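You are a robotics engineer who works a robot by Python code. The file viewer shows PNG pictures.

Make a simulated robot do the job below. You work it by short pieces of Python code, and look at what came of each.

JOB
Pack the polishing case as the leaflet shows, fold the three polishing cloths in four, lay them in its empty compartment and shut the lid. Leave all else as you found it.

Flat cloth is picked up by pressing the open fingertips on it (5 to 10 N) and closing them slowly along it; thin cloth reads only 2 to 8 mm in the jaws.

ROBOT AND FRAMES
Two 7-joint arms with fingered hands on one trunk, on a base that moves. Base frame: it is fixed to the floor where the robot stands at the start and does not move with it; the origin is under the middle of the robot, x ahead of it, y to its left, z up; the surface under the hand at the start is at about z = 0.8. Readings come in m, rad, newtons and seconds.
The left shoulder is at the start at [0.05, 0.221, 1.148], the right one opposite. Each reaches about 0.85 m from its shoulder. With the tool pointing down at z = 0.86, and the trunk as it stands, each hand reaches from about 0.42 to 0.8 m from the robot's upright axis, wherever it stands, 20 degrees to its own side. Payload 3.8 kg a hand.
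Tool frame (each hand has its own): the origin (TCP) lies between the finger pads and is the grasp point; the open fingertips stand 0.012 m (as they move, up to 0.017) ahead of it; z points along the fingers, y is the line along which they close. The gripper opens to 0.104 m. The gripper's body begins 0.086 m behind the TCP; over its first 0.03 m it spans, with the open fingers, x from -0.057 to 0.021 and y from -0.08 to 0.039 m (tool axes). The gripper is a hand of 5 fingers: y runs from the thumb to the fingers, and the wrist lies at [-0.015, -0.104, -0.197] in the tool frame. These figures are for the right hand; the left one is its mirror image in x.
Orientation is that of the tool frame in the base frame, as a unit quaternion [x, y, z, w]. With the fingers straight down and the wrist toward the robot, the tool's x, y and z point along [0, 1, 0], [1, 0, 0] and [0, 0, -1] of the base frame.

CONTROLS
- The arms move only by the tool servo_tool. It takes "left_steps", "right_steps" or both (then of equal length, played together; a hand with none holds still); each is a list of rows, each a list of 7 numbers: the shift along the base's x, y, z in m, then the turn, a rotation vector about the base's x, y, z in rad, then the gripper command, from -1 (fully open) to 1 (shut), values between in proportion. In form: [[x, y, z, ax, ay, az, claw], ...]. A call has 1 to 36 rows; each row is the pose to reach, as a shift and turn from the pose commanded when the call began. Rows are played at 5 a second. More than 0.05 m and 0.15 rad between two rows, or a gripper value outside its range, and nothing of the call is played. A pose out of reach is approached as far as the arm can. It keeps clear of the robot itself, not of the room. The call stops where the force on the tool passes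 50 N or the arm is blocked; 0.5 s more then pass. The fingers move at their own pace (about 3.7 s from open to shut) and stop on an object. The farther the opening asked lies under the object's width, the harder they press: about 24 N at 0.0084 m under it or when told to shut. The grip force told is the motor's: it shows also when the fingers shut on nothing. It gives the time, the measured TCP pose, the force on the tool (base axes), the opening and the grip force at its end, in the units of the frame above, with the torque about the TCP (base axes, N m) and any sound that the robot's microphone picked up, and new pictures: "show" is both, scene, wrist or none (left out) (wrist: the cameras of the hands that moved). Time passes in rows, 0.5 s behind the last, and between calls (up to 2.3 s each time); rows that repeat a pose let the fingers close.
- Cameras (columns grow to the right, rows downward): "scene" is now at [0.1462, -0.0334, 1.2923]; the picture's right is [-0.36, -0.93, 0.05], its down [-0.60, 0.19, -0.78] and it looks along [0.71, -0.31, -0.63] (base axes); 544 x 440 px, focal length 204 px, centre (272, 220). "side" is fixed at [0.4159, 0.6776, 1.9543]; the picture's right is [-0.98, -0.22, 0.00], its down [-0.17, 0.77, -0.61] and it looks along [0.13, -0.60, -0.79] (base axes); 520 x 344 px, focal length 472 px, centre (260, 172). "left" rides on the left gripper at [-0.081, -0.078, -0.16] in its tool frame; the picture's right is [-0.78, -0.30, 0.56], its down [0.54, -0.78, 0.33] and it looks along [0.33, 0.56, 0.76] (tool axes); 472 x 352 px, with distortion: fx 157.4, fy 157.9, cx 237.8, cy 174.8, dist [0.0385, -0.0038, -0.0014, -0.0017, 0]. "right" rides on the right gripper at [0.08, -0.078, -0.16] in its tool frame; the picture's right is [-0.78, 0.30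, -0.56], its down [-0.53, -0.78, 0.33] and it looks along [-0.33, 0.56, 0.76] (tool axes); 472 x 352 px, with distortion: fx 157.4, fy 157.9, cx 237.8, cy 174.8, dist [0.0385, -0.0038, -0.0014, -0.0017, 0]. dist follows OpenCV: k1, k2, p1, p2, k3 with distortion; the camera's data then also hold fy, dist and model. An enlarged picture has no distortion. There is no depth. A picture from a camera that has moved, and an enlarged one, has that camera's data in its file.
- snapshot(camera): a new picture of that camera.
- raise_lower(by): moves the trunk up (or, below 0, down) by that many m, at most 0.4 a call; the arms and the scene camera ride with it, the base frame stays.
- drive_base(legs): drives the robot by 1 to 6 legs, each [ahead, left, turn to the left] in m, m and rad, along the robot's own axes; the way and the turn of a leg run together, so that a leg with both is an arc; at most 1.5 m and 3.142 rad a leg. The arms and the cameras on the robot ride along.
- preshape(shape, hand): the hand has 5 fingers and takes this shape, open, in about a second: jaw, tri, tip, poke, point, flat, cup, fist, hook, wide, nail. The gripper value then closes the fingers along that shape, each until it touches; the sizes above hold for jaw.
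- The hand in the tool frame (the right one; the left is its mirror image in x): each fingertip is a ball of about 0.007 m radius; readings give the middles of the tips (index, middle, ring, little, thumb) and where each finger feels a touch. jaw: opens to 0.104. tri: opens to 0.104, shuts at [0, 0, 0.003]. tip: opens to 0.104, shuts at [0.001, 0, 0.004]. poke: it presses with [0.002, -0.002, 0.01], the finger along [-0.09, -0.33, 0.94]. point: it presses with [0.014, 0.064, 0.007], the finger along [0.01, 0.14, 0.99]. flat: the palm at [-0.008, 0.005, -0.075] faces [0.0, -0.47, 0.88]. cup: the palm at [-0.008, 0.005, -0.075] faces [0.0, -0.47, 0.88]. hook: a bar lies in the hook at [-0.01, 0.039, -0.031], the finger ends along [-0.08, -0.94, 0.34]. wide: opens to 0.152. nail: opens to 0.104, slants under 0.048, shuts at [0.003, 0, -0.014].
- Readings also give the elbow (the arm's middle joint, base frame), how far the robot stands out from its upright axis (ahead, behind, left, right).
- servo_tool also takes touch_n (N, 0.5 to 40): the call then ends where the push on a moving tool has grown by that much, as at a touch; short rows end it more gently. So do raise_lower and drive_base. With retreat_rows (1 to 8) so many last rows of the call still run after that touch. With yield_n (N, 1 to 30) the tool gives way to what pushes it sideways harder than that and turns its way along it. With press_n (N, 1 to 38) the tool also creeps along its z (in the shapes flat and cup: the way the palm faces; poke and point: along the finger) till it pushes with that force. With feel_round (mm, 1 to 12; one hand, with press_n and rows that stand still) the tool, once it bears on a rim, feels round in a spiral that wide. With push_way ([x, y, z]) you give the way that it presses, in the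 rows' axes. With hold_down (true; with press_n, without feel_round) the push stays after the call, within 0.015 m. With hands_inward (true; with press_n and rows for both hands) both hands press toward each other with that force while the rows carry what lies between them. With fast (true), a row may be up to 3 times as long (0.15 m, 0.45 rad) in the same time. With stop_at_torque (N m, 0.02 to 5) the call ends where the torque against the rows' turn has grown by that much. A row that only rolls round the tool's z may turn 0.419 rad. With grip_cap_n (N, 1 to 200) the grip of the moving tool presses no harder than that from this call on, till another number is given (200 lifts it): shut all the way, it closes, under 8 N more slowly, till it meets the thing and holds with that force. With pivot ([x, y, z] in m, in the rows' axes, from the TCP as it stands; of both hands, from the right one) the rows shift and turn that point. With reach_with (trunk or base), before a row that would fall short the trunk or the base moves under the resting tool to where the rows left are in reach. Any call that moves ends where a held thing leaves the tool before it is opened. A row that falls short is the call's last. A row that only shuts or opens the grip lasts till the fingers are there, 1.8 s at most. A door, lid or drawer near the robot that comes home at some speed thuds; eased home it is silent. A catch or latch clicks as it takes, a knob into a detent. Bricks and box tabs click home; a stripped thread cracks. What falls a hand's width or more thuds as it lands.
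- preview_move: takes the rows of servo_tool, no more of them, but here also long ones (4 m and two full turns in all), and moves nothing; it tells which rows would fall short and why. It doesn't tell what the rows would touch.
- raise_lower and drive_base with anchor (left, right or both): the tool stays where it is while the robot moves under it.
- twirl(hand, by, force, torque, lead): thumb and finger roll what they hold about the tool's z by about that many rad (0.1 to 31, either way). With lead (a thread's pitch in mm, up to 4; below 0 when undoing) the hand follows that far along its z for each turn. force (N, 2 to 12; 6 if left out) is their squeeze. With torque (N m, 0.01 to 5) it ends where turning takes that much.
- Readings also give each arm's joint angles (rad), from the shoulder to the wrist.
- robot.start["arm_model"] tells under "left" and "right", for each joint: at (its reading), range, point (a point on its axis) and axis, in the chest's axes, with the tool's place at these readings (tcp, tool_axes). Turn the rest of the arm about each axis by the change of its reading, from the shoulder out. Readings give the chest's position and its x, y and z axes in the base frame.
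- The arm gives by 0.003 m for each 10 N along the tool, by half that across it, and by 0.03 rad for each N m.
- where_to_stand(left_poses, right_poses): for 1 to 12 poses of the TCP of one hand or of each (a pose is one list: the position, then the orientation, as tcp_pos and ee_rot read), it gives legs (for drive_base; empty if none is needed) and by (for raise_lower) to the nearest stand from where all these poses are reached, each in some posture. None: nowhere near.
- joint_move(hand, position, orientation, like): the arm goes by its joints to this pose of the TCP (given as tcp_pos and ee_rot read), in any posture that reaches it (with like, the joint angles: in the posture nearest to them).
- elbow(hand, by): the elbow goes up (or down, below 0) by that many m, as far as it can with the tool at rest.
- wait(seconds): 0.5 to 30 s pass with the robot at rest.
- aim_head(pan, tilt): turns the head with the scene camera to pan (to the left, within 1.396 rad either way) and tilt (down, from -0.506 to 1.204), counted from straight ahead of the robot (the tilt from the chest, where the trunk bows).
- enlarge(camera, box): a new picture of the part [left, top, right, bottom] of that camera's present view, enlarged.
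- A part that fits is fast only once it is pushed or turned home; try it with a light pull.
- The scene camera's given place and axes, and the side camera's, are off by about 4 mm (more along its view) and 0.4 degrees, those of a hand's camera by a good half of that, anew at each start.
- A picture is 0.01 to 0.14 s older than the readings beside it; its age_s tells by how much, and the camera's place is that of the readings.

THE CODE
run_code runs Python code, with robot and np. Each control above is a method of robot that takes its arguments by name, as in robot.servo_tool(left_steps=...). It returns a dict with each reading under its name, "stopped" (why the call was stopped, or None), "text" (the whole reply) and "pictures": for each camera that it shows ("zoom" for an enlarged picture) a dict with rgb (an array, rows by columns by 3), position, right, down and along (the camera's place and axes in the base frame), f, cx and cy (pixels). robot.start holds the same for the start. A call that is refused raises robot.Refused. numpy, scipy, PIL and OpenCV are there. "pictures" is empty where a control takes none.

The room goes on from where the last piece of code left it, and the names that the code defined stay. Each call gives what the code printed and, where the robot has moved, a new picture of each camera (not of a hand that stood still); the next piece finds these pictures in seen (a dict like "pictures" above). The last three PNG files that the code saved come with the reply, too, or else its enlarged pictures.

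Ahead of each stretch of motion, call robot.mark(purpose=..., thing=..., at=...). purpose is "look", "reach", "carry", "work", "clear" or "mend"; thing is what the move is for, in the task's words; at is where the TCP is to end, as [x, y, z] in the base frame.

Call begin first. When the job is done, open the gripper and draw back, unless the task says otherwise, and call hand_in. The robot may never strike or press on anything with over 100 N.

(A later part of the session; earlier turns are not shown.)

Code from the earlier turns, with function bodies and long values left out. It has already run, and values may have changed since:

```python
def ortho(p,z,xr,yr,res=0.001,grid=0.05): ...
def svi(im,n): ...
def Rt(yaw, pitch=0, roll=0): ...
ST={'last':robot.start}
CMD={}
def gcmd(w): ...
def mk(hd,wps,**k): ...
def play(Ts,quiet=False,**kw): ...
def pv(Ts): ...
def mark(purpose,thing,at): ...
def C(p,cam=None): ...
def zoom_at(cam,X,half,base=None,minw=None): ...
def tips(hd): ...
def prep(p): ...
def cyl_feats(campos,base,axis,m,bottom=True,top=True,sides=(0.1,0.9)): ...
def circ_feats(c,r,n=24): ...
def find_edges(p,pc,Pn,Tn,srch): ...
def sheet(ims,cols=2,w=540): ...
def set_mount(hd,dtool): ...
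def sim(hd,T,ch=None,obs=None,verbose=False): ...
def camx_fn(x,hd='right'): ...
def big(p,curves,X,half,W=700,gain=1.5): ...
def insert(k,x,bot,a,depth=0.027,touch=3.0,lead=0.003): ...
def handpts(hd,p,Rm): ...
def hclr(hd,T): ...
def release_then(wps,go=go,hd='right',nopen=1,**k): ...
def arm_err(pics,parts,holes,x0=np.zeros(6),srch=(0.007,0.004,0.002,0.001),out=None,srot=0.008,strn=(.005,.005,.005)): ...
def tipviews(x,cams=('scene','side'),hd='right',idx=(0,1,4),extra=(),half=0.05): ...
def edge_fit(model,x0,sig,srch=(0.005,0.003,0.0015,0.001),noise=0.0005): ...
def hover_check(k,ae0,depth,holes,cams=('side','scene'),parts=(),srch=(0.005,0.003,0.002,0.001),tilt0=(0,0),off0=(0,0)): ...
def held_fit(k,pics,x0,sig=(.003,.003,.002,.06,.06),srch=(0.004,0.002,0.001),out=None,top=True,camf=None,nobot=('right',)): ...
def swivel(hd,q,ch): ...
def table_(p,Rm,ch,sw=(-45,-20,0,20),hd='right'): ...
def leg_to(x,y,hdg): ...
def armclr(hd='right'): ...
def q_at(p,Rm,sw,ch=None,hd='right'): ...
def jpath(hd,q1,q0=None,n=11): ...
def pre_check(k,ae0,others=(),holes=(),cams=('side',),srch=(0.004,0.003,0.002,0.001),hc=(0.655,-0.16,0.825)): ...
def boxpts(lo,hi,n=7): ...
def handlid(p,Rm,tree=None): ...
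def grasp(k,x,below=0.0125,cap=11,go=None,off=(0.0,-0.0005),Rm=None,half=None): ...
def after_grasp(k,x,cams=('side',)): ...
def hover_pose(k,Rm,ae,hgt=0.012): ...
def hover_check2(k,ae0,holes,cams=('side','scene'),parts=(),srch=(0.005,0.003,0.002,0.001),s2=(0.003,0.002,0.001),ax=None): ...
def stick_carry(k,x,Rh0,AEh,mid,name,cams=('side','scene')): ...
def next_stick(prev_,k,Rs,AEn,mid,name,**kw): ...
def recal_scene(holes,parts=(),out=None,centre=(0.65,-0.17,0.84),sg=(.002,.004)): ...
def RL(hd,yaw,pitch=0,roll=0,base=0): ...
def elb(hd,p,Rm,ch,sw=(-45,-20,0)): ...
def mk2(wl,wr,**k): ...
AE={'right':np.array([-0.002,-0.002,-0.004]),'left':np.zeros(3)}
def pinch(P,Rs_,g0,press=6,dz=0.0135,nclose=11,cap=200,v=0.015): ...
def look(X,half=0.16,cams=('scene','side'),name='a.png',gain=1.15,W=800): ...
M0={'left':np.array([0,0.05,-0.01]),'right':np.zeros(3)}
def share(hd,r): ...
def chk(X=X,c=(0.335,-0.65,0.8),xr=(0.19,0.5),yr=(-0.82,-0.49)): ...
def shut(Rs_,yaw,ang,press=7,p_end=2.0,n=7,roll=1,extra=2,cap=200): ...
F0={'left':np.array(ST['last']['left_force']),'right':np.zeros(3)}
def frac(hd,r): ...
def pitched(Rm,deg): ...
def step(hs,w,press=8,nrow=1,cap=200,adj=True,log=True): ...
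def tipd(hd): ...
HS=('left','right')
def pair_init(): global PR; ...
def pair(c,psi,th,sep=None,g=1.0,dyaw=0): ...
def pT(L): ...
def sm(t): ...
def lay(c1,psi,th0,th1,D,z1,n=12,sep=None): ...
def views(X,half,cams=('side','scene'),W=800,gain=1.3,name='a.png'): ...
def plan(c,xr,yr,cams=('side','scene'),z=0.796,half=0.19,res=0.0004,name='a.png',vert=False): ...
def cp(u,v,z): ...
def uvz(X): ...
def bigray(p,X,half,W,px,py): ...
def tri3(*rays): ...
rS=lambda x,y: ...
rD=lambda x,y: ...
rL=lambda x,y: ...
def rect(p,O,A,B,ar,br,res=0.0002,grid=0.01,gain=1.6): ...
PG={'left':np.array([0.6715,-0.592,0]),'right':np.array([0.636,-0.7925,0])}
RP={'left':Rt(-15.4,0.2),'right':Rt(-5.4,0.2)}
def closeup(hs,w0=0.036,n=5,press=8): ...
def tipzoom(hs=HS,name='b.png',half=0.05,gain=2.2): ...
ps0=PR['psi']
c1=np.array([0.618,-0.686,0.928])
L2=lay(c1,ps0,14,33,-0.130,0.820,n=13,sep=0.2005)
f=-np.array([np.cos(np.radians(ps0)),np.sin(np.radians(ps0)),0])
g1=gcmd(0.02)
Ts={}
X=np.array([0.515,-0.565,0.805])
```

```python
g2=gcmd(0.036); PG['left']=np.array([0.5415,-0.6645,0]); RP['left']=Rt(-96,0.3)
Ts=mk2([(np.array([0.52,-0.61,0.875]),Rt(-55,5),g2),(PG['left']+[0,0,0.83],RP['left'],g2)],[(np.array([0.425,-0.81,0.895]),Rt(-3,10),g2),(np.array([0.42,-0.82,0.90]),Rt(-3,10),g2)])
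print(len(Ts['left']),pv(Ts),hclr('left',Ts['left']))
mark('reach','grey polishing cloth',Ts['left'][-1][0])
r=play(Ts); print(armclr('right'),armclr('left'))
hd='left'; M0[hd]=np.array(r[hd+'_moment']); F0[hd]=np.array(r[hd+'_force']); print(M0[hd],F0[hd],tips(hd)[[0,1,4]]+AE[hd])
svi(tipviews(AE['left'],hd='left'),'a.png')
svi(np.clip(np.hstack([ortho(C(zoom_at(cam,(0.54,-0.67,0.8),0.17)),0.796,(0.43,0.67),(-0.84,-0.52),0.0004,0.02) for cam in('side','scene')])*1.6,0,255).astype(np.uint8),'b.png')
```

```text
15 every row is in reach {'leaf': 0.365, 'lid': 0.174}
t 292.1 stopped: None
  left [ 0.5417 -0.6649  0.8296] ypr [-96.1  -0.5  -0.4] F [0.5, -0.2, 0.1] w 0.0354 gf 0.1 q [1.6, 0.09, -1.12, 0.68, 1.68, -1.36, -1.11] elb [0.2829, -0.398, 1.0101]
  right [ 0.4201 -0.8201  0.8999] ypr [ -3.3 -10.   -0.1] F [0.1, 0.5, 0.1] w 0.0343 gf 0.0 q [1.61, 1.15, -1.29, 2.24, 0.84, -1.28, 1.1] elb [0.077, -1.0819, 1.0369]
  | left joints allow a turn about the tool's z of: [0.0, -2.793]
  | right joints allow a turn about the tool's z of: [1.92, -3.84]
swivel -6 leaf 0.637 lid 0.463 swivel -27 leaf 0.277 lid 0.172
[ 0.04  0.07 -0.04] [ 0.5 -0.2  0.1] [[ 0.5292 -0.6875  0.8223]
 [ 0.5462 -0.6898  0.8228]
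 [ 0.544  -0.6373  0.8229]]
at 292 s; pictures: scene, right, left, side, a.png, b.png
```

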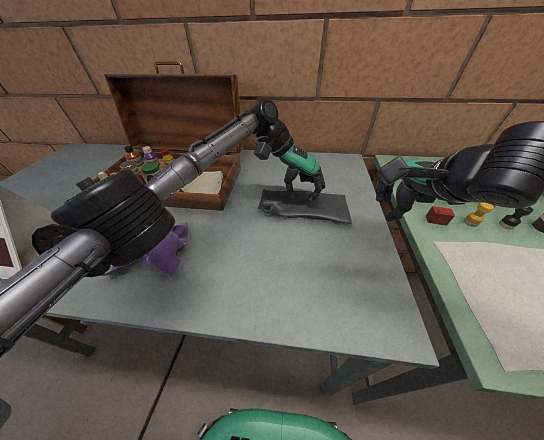

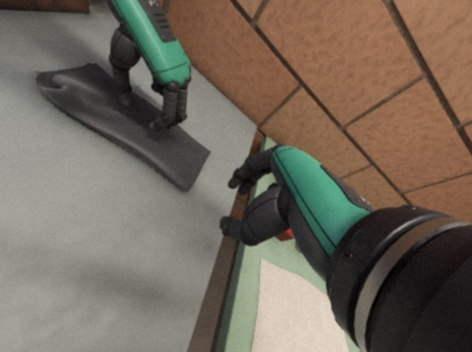

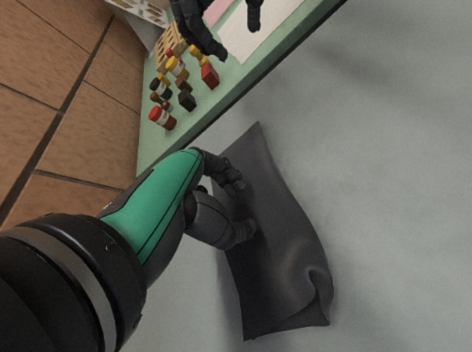

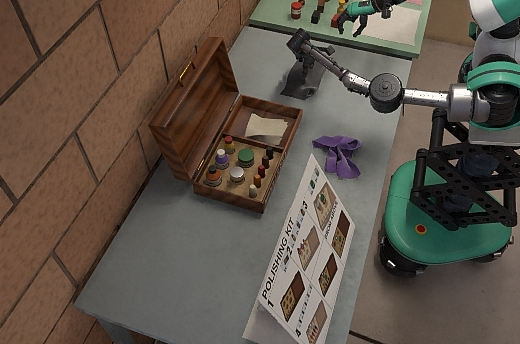

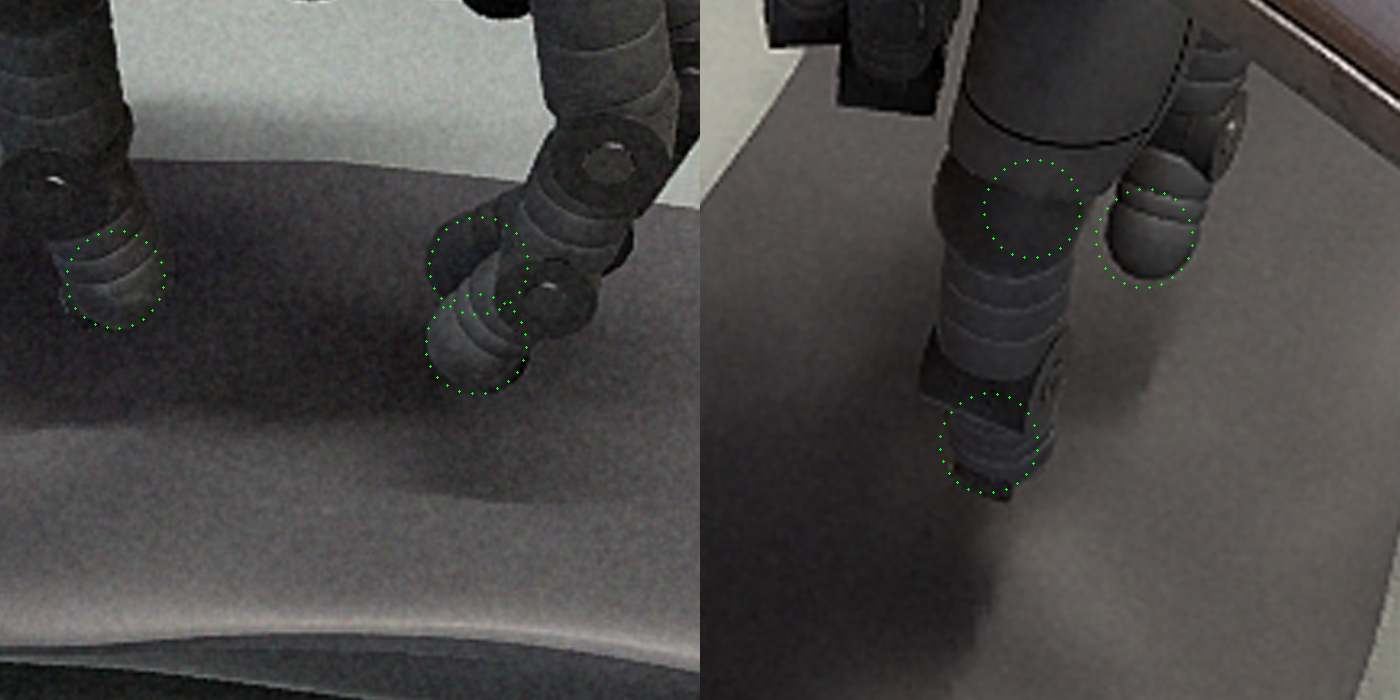

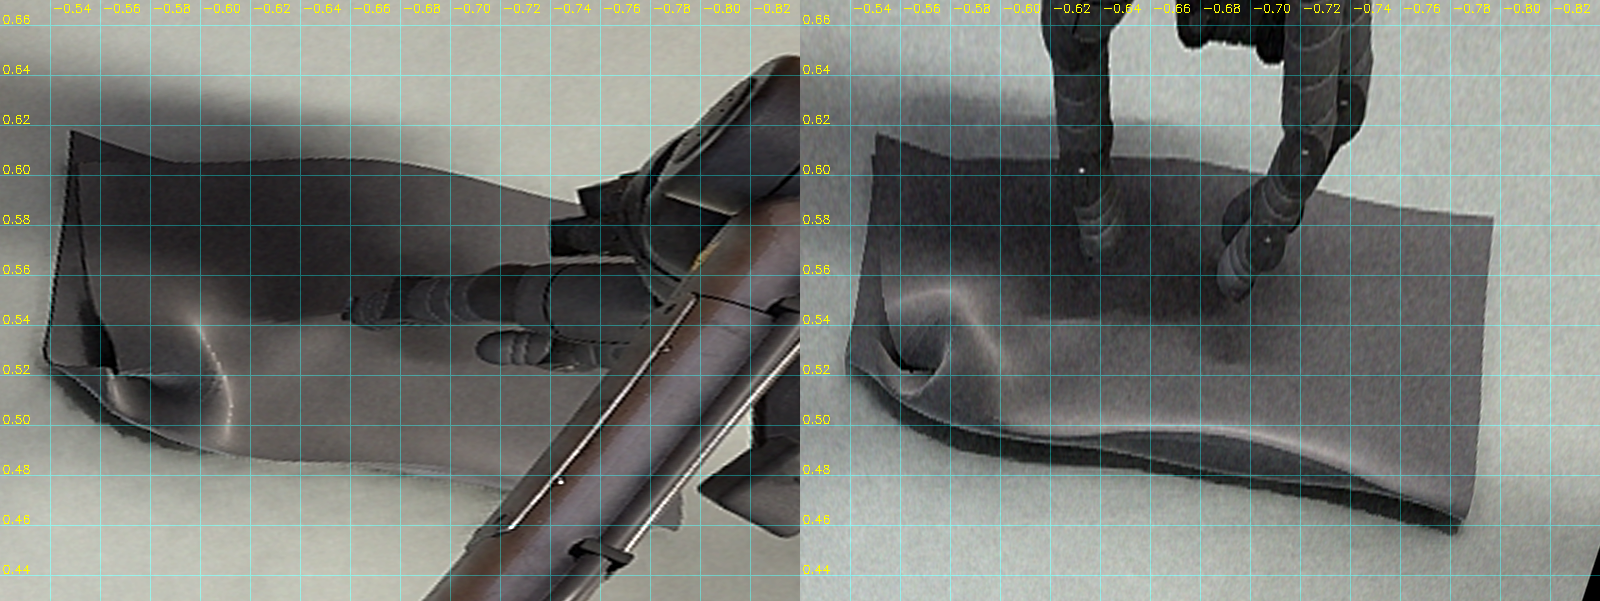

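```python
r=play({'left':[(PG['left']+[0,0,z],RP['left'],g2) for z in(0.821,0.815,0.811)]},quiet=True); print(r['left_force'],r['left_grip_width'])
r=step(['left'],0.036,nrow=3); fr,Fz=frac('left',r)
if 0.2<fr<0.8 and Fz>4:
    r=closeup(['left'])
views((0.54,-0.665,0.805),0.07,('scene','left'),gain=2.2)
svi(np.clip(np.hstack([ortho(C(zoom_at(cam,(0.54,-0.67,0.8),0.17)),0.796,(0.43,0.67),(-0.84,-0.52),0.0004,0.02) for cam in('side','scene')])*1.6,0,255).astype(np.uint8),'b.png')
```

```text
[0.4, -0.2, 0.0] 0.0354
left w 0.0367 on fingers 0.21 Fz 9.3 z 0.8073 pitch 0.30 tips y [ 0.0234  0.025  -0.0263] z [0.003  0.0037 0.0035] gf 0.1 None
left w 0.0092 gf 24.0 d [0.0163 0.0169] F [1.4, -1.0, 9.4] [[-0.0089, 0.0103, 0.0037], [0.009, 0.0097, 0.0033], [-0.0011, -0.0033, -0.0007]] None
at 297 s; pictures: scene, left, side, a.png, b.png
```

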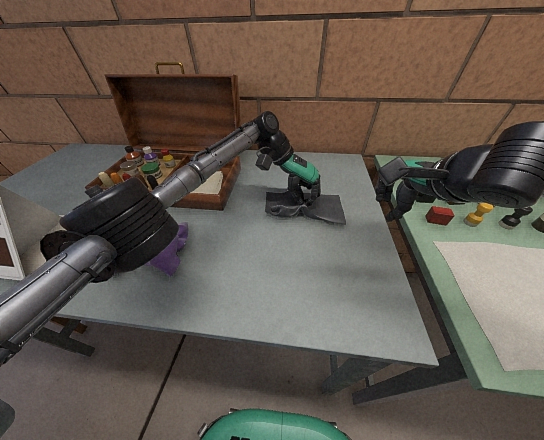

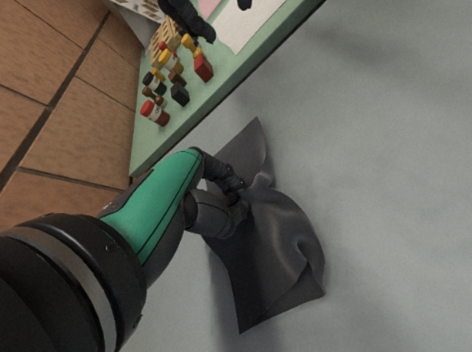

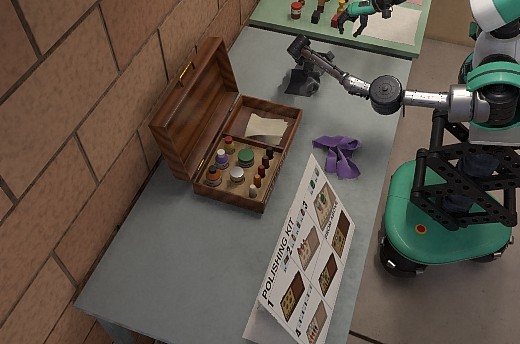

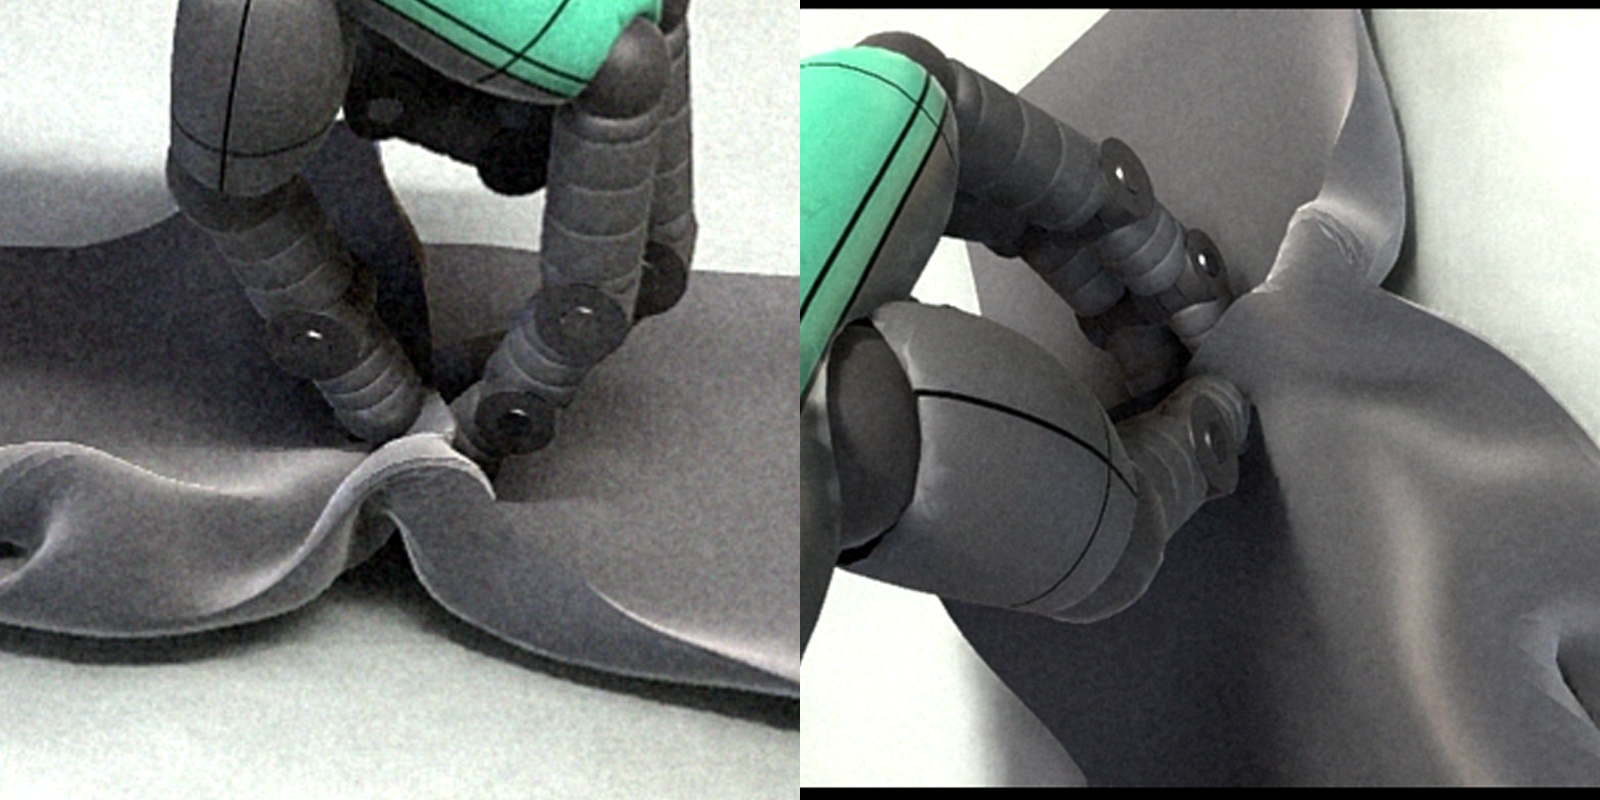

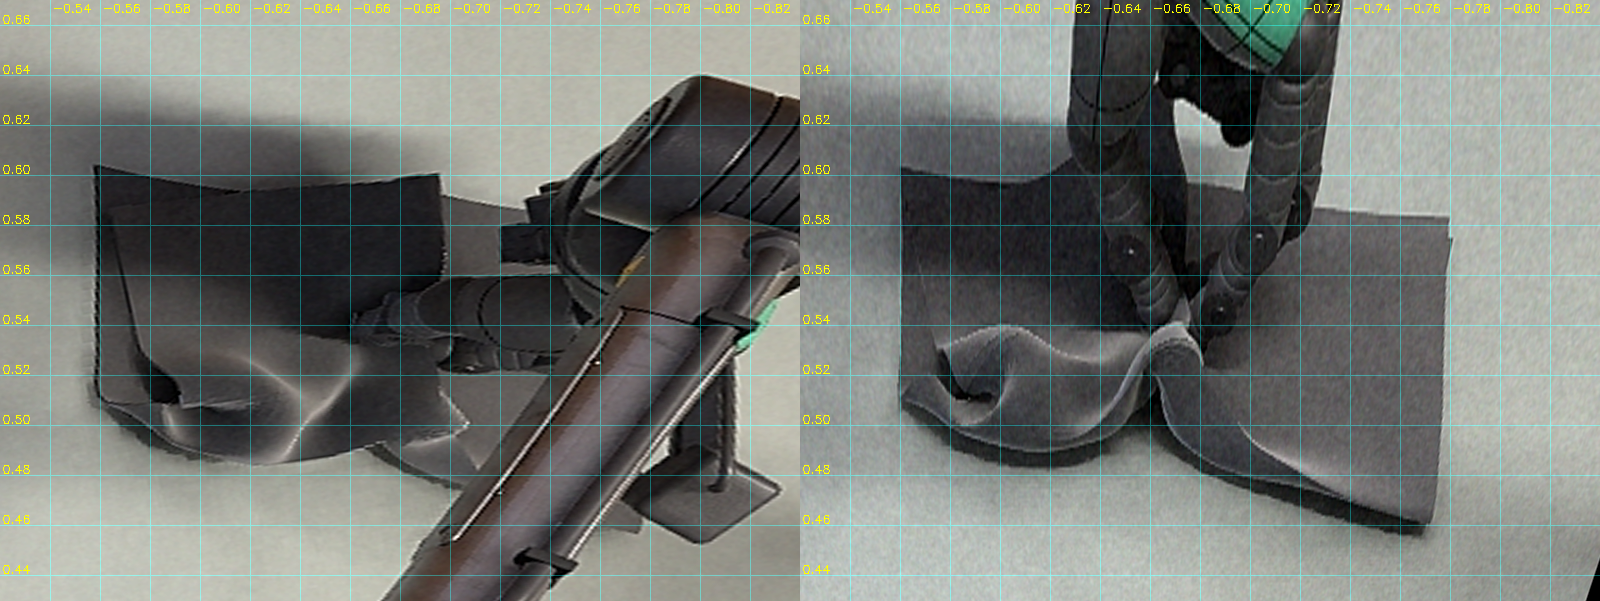

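```python
mark('work','fold the grey polishing cloth',(0.535,-0.66,0.942))
p,Rm=CMD['left'][0],CMD['left'][1]
r=play({'left':[(p+[0,0,h],Rm,1.0) for h in(0.003,0.010,0.022,0.038)]}); print(tipd('left'))
views((0.54,-0.665,0.815),0.09,('scene','right'),gain=2.2)
```

```text
t 297.8 stopped: None
  left [ 0.5412 -0.6643  0.8402] ypr [-96.2  -0.   -0.1] F [0.4, -0.3, 0.2] w 0.0081 gf 23.7 q [1.61, 0.1, -1.1, 0.7, 1.66, -1.38, -1.09] elb [0.2841, -0.3971, 1.012]
  | left joints allow a turn about the tool's z of: [0.175, -2.793]
[0.016  0.0156]
at 298 s; pictures: scene, left, side, a.png
```

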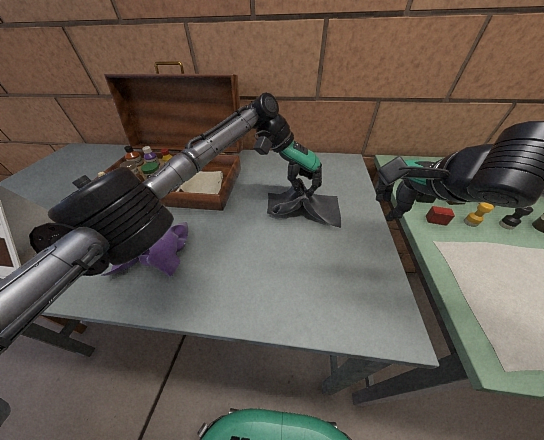

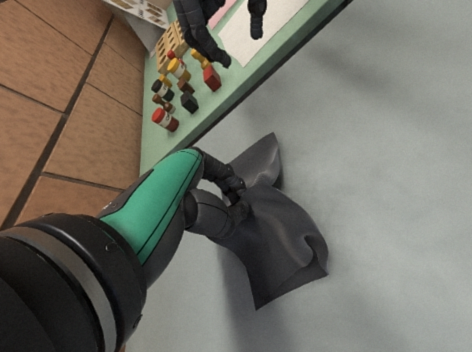

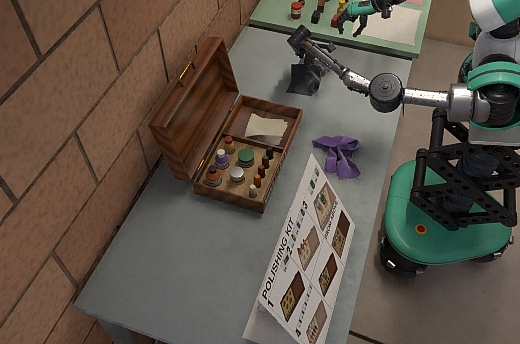

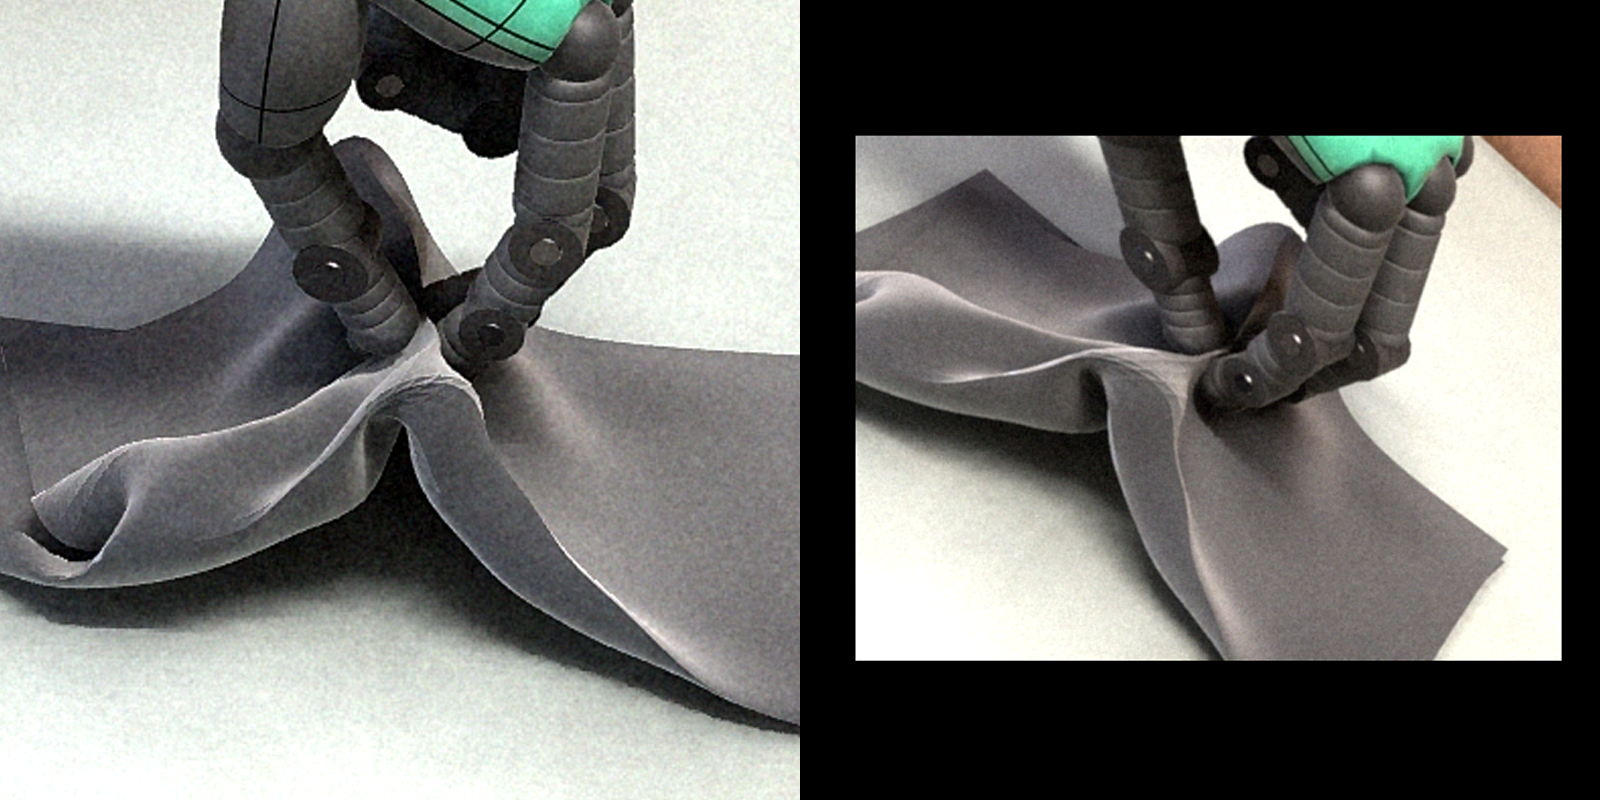

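```python
T=[(p+[0,0,h],Rm,1.0) for h in(0.054,0.072,0.09,0.106,0.12)]+[(p+[-0.003,0.003,0.133],Rt(-93,0),1.0),(p+[-0.008,0.008,0.145],Rt(-88,-1),1.0)]
r=play({'left':T}); print(tipd('left'))
views((0.535,-0.66,0.89),0.1,('scene','side'),gain=2.2); views((0.535,-0.66,0.89),0.09,('left','right'),name='b.png',gain=2.2)
```

```text
t 299.9 stopped: None
  left [ 0.535  -0.6587  0.9525] ypr [-88.3   1.    0.2] F [0.6, 0.1, 0.1] w 0.0081 gf 23.9 q [1.77, 0.18, -1.08, 0.87, 1.66, -1.45, -0.79] elb [0.288, -0.3749, 1.0581]
  | left joints allow a turn about the tool's z of: [0.175, -2.618]
[0.016  0.0156]
at 302 s; pictures: scene, left, side, a.png, b.png
```

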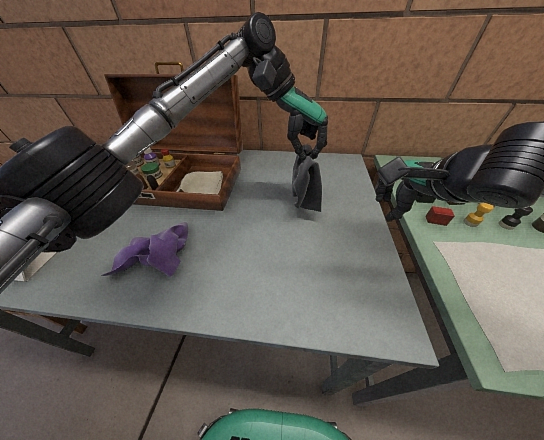

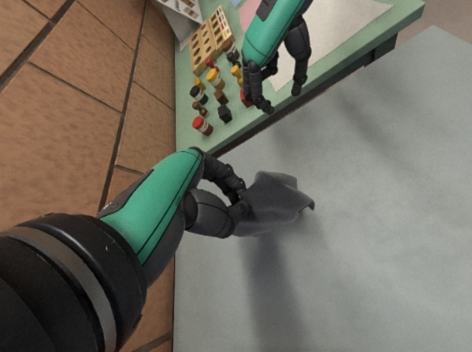

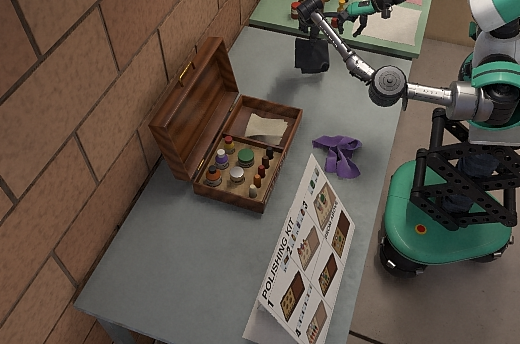

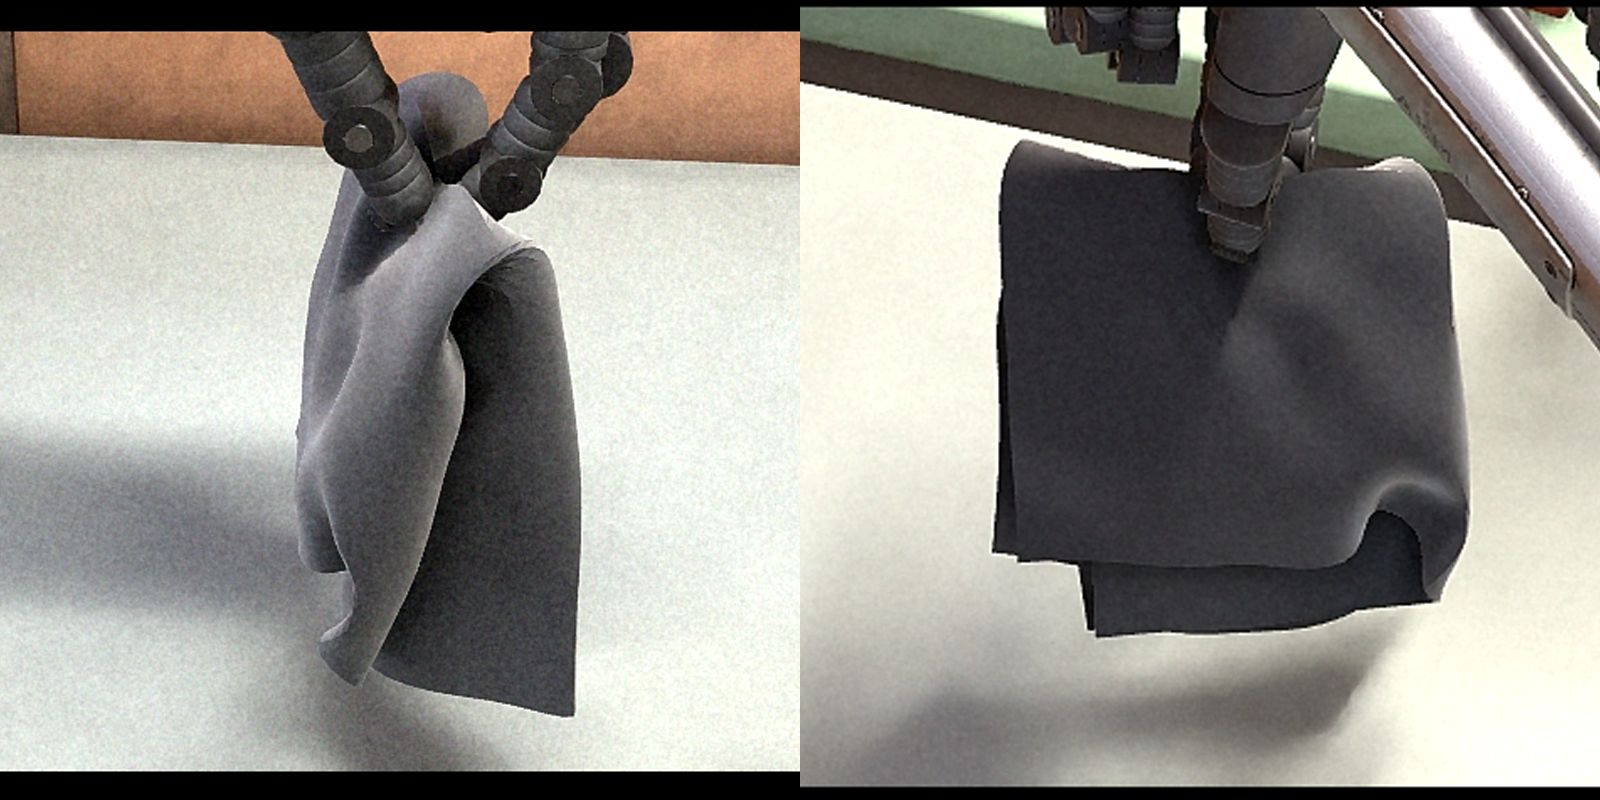

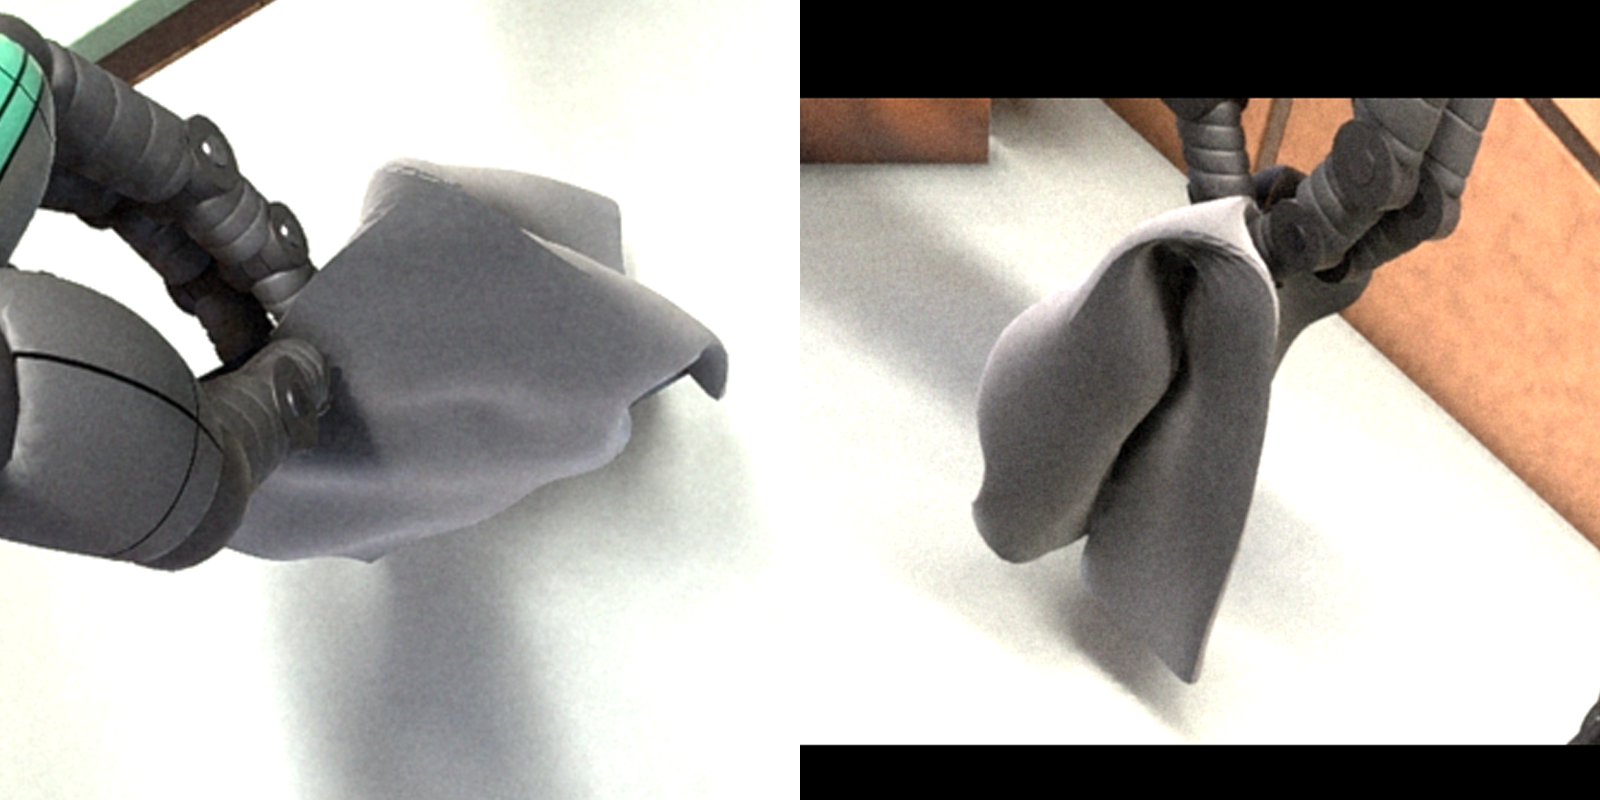

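```python
Tc=mk('left',[(np.array([0.475,-0.54,0.985]),Rt(-48,-12),1.0),(cp(-0.07,0.055,0.975),Rt(-12,-22),1.0),(cp(-0.045,0.09,0.958),Rt(-6.4,-25),1.0),(cp(0.01,0.092,0.948),Rt(-6.4,-25),1.0),(cp(0.06,0.092,0.93),Rt(-6.4,-24),1.0),(cp(0.09,0.092,0.908),Rt(-6.4,-22),1.0)],v=0.028,w=0.11)
print(len(Tc),pv({'left':Tc}),hclr('left',Tc))
mark('carry','grey polishing cloth',cp(0.16,0.092,0.842))
r=play({'left':Tc}); print(tipd('left'),armclr('left'))
views(cp(0.06,0.093,0.86),0.12,('scene','side'),gain=1.8); views(cp(0.06,0.093,0.86),0.1,('left',),name='b.png',gain=1.8)
```

```text
24 every row is in reach {'leaf': 0.209, 'lid': 0.084}
t 306.9 stopped: None
  left [ 0.6212 -0.3588  0.9074] ypr [-6.5 22.3  0.1] F [0.5, 0.1, 0.2] w 0.0 gf 23.2 q [1.84, 0.44, -1.25, 0.59, 1.27, -1.51, 0.1] elb [0.2791, -0.3011, 1.0739]
  | left joints allow a turn about the tool's z of: [0.175, -0.873]
[0.0151 0.014 ] swivel -18 leaf 0.204 lid 0.079
at 307 s; pictures: scene, left, side, a.png, b.png
```

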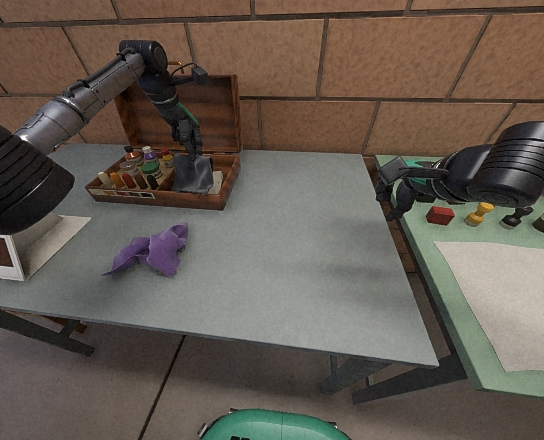

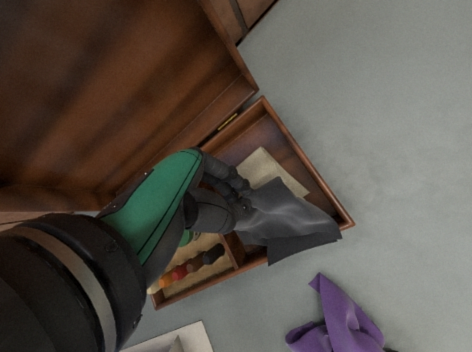

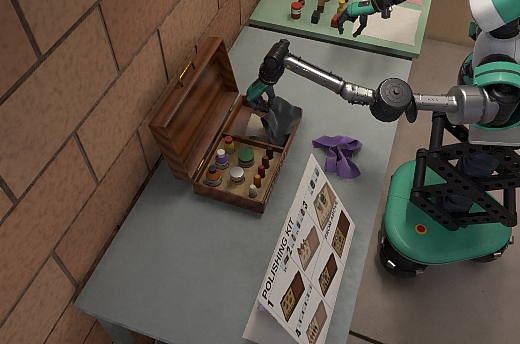

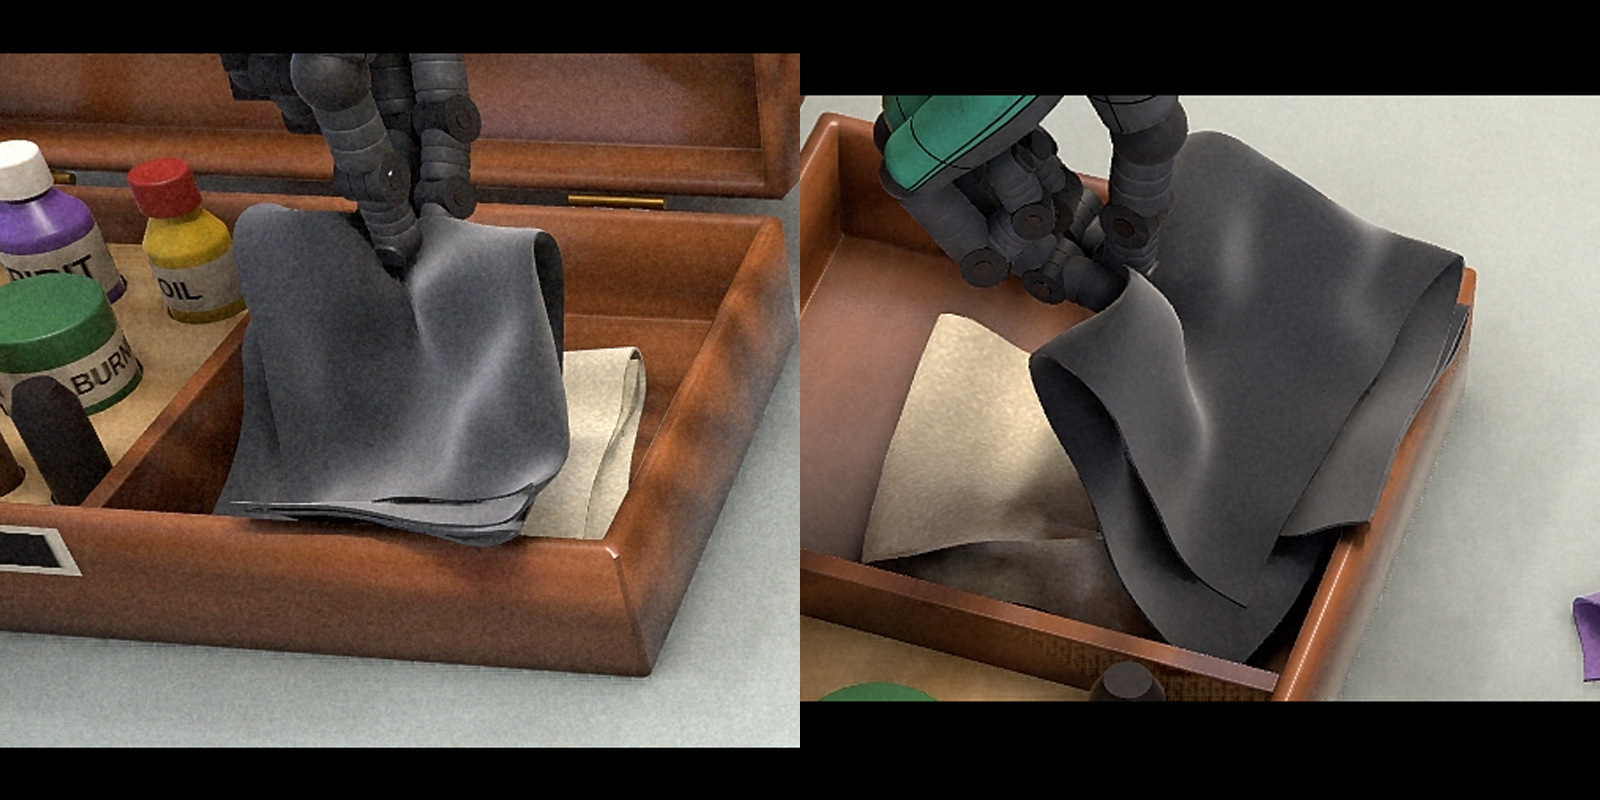

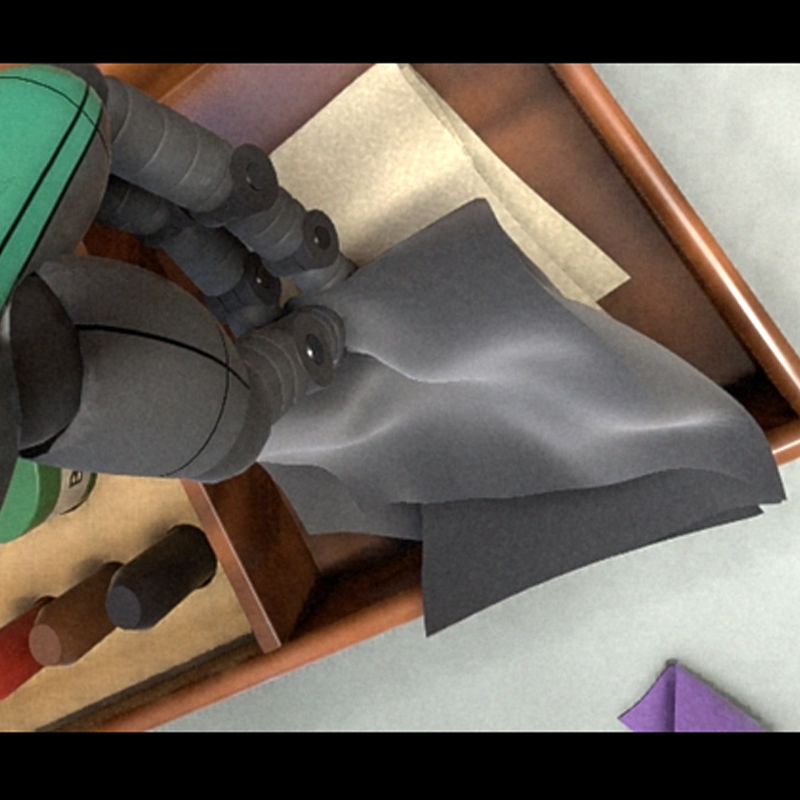

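```python
Xa=cp(0.06,0.093,0.86); Xb=Xa
zs,zd,zl=zoom_at('scene',Xa,0.12),zoom_at('side',Xa,0.12),zoom_at('left',Xb,0.1)
for nm,rs in (('inner corner',(rD(1369,523),rL(427,636))),('inner corner b',(rD(1369,523),rS(231,502))),('outer top corner',(rD(1247,606),rL(392,503))),('outer bottom',(rD(1215,675),rL(310,533))),('crease end',(rD(1463,258),rL(783,497),rS(563,460))),('fold left',(rD(1030,358),rS(240,215)))):
    x,e=tri3(*rs); print(nm,uvz(x),round(e,4))
views(cp(0.04,0.11,0.865),0.07,('scene','side'),gain=2.6); views(cp(0.04,0.11,0.865),0.07,('left',),name='b.png',gain=2.6)
print(ST['last']['left_fingertips'])
```

```text
inner corner [[-0.0021  0.1228  0.8579]] 0.0004
inner corner b [[-0.0024  0.1243  0.8604]] 0.0007
outer top corner [[0.0293 0.1306 0.8176]] 0.002
outer bottom [[0.0311 0.163  0.8202]] 0.0002
crease end [[0.0033 0.017  0.8741]] 0.0071
fold left [[0.0943 0.1457 0.9121]] 0.004
[[-0.014, 0.0088, 0.005], [0.0086, 0.0027, 0.0021], [0.025, -0.0044, -0.0661], [0.037, -0.0053, -0.0712], [-0.0045, -0.0021, 0.0008]]
at 307 s; pictures: a.png, b.png
```

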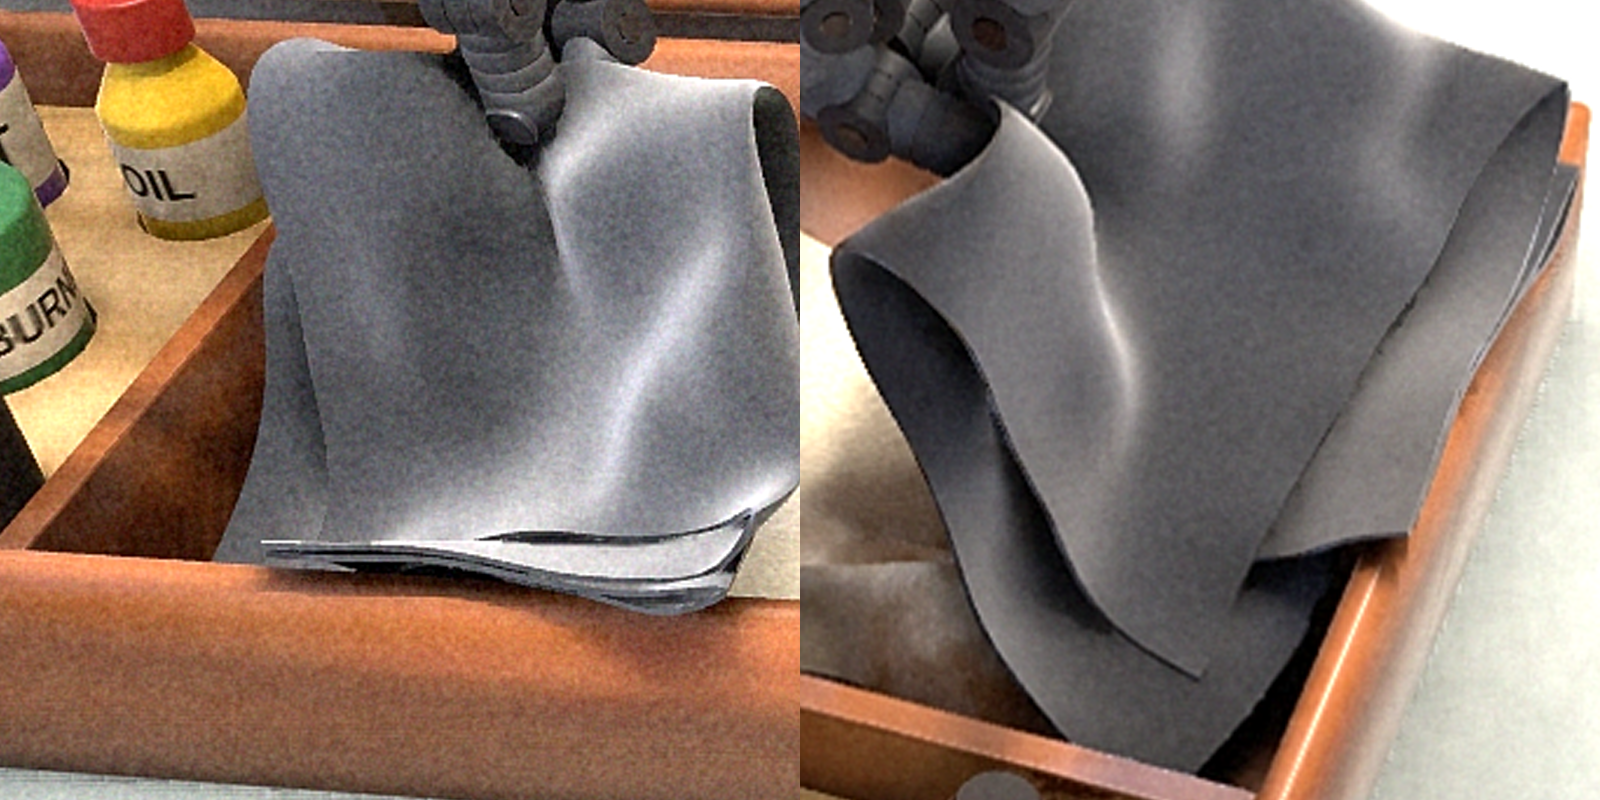

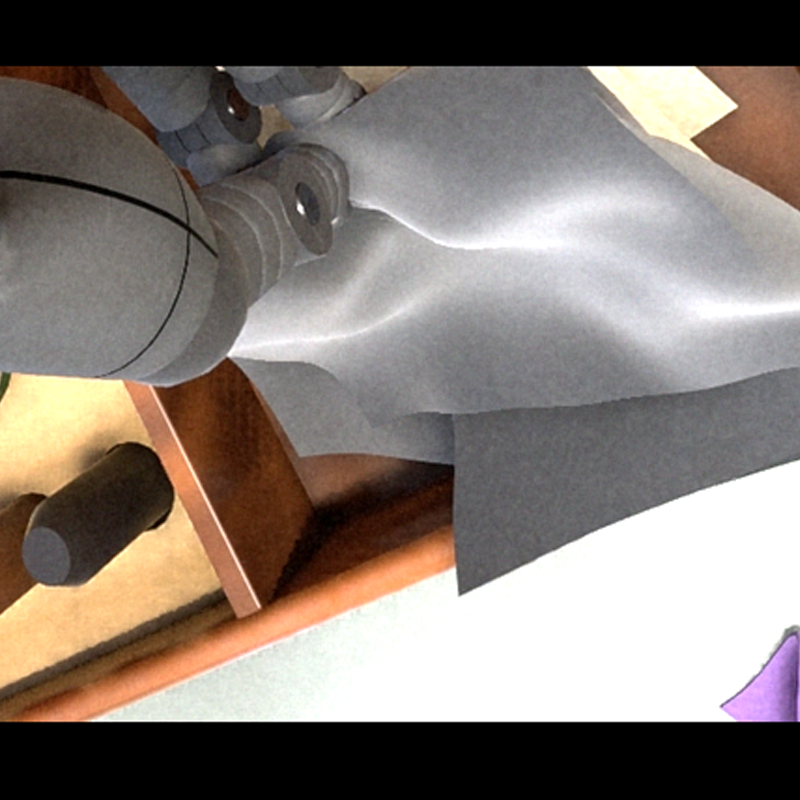

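```python
Tl=mk('left',[(cp(0.112,0.091,0.885),Rt(-6.4,-18),1.0),(cp(0.138,0.09,0.864),Rt(-6.4,-13),1.0),(cp(0.156,0.09,0.850),Rt(-6.4,-9),1.0),(cp(0.162,0.09,0.842),Rt(-6.4,-6),1.0)],v=0.011)
print(len(Tl),pv({'left':Tl}),hclr('left',Tl))
r=play({'left':Tl}); print(tipd('left'),armclr('left'))
views(cp(0.1,0.093,0.83),0.12,('scene','side'),gain=2.0); views(cp(0.09,0.093,0.82),0.1,('left',),name='b.png',gain=2.2)
```

```text
12 every row is in reach {'leaf': 0.252, 'lid': 0.015}
t 309.9 stopped: None
  left [ 0.693  -0.369   0.8414] ypr [-6.6  5.8  0.2] F [0.3, 0.1, 0.3] w 0.0 gf 23.7 q [1.72, 0.37, -1.21, 0.47, 1.21, -1.08, 0.05] elb [0.283, -0.3199, 1.0401]
  | left joints allow a turn about the tool's z of: [0.0, -0.698]
[0.0142 0.0143] swivel -19 leaf 0.211 lid 0.017
at 310 s; pictures: scene, left, side, a.png, b.png
```

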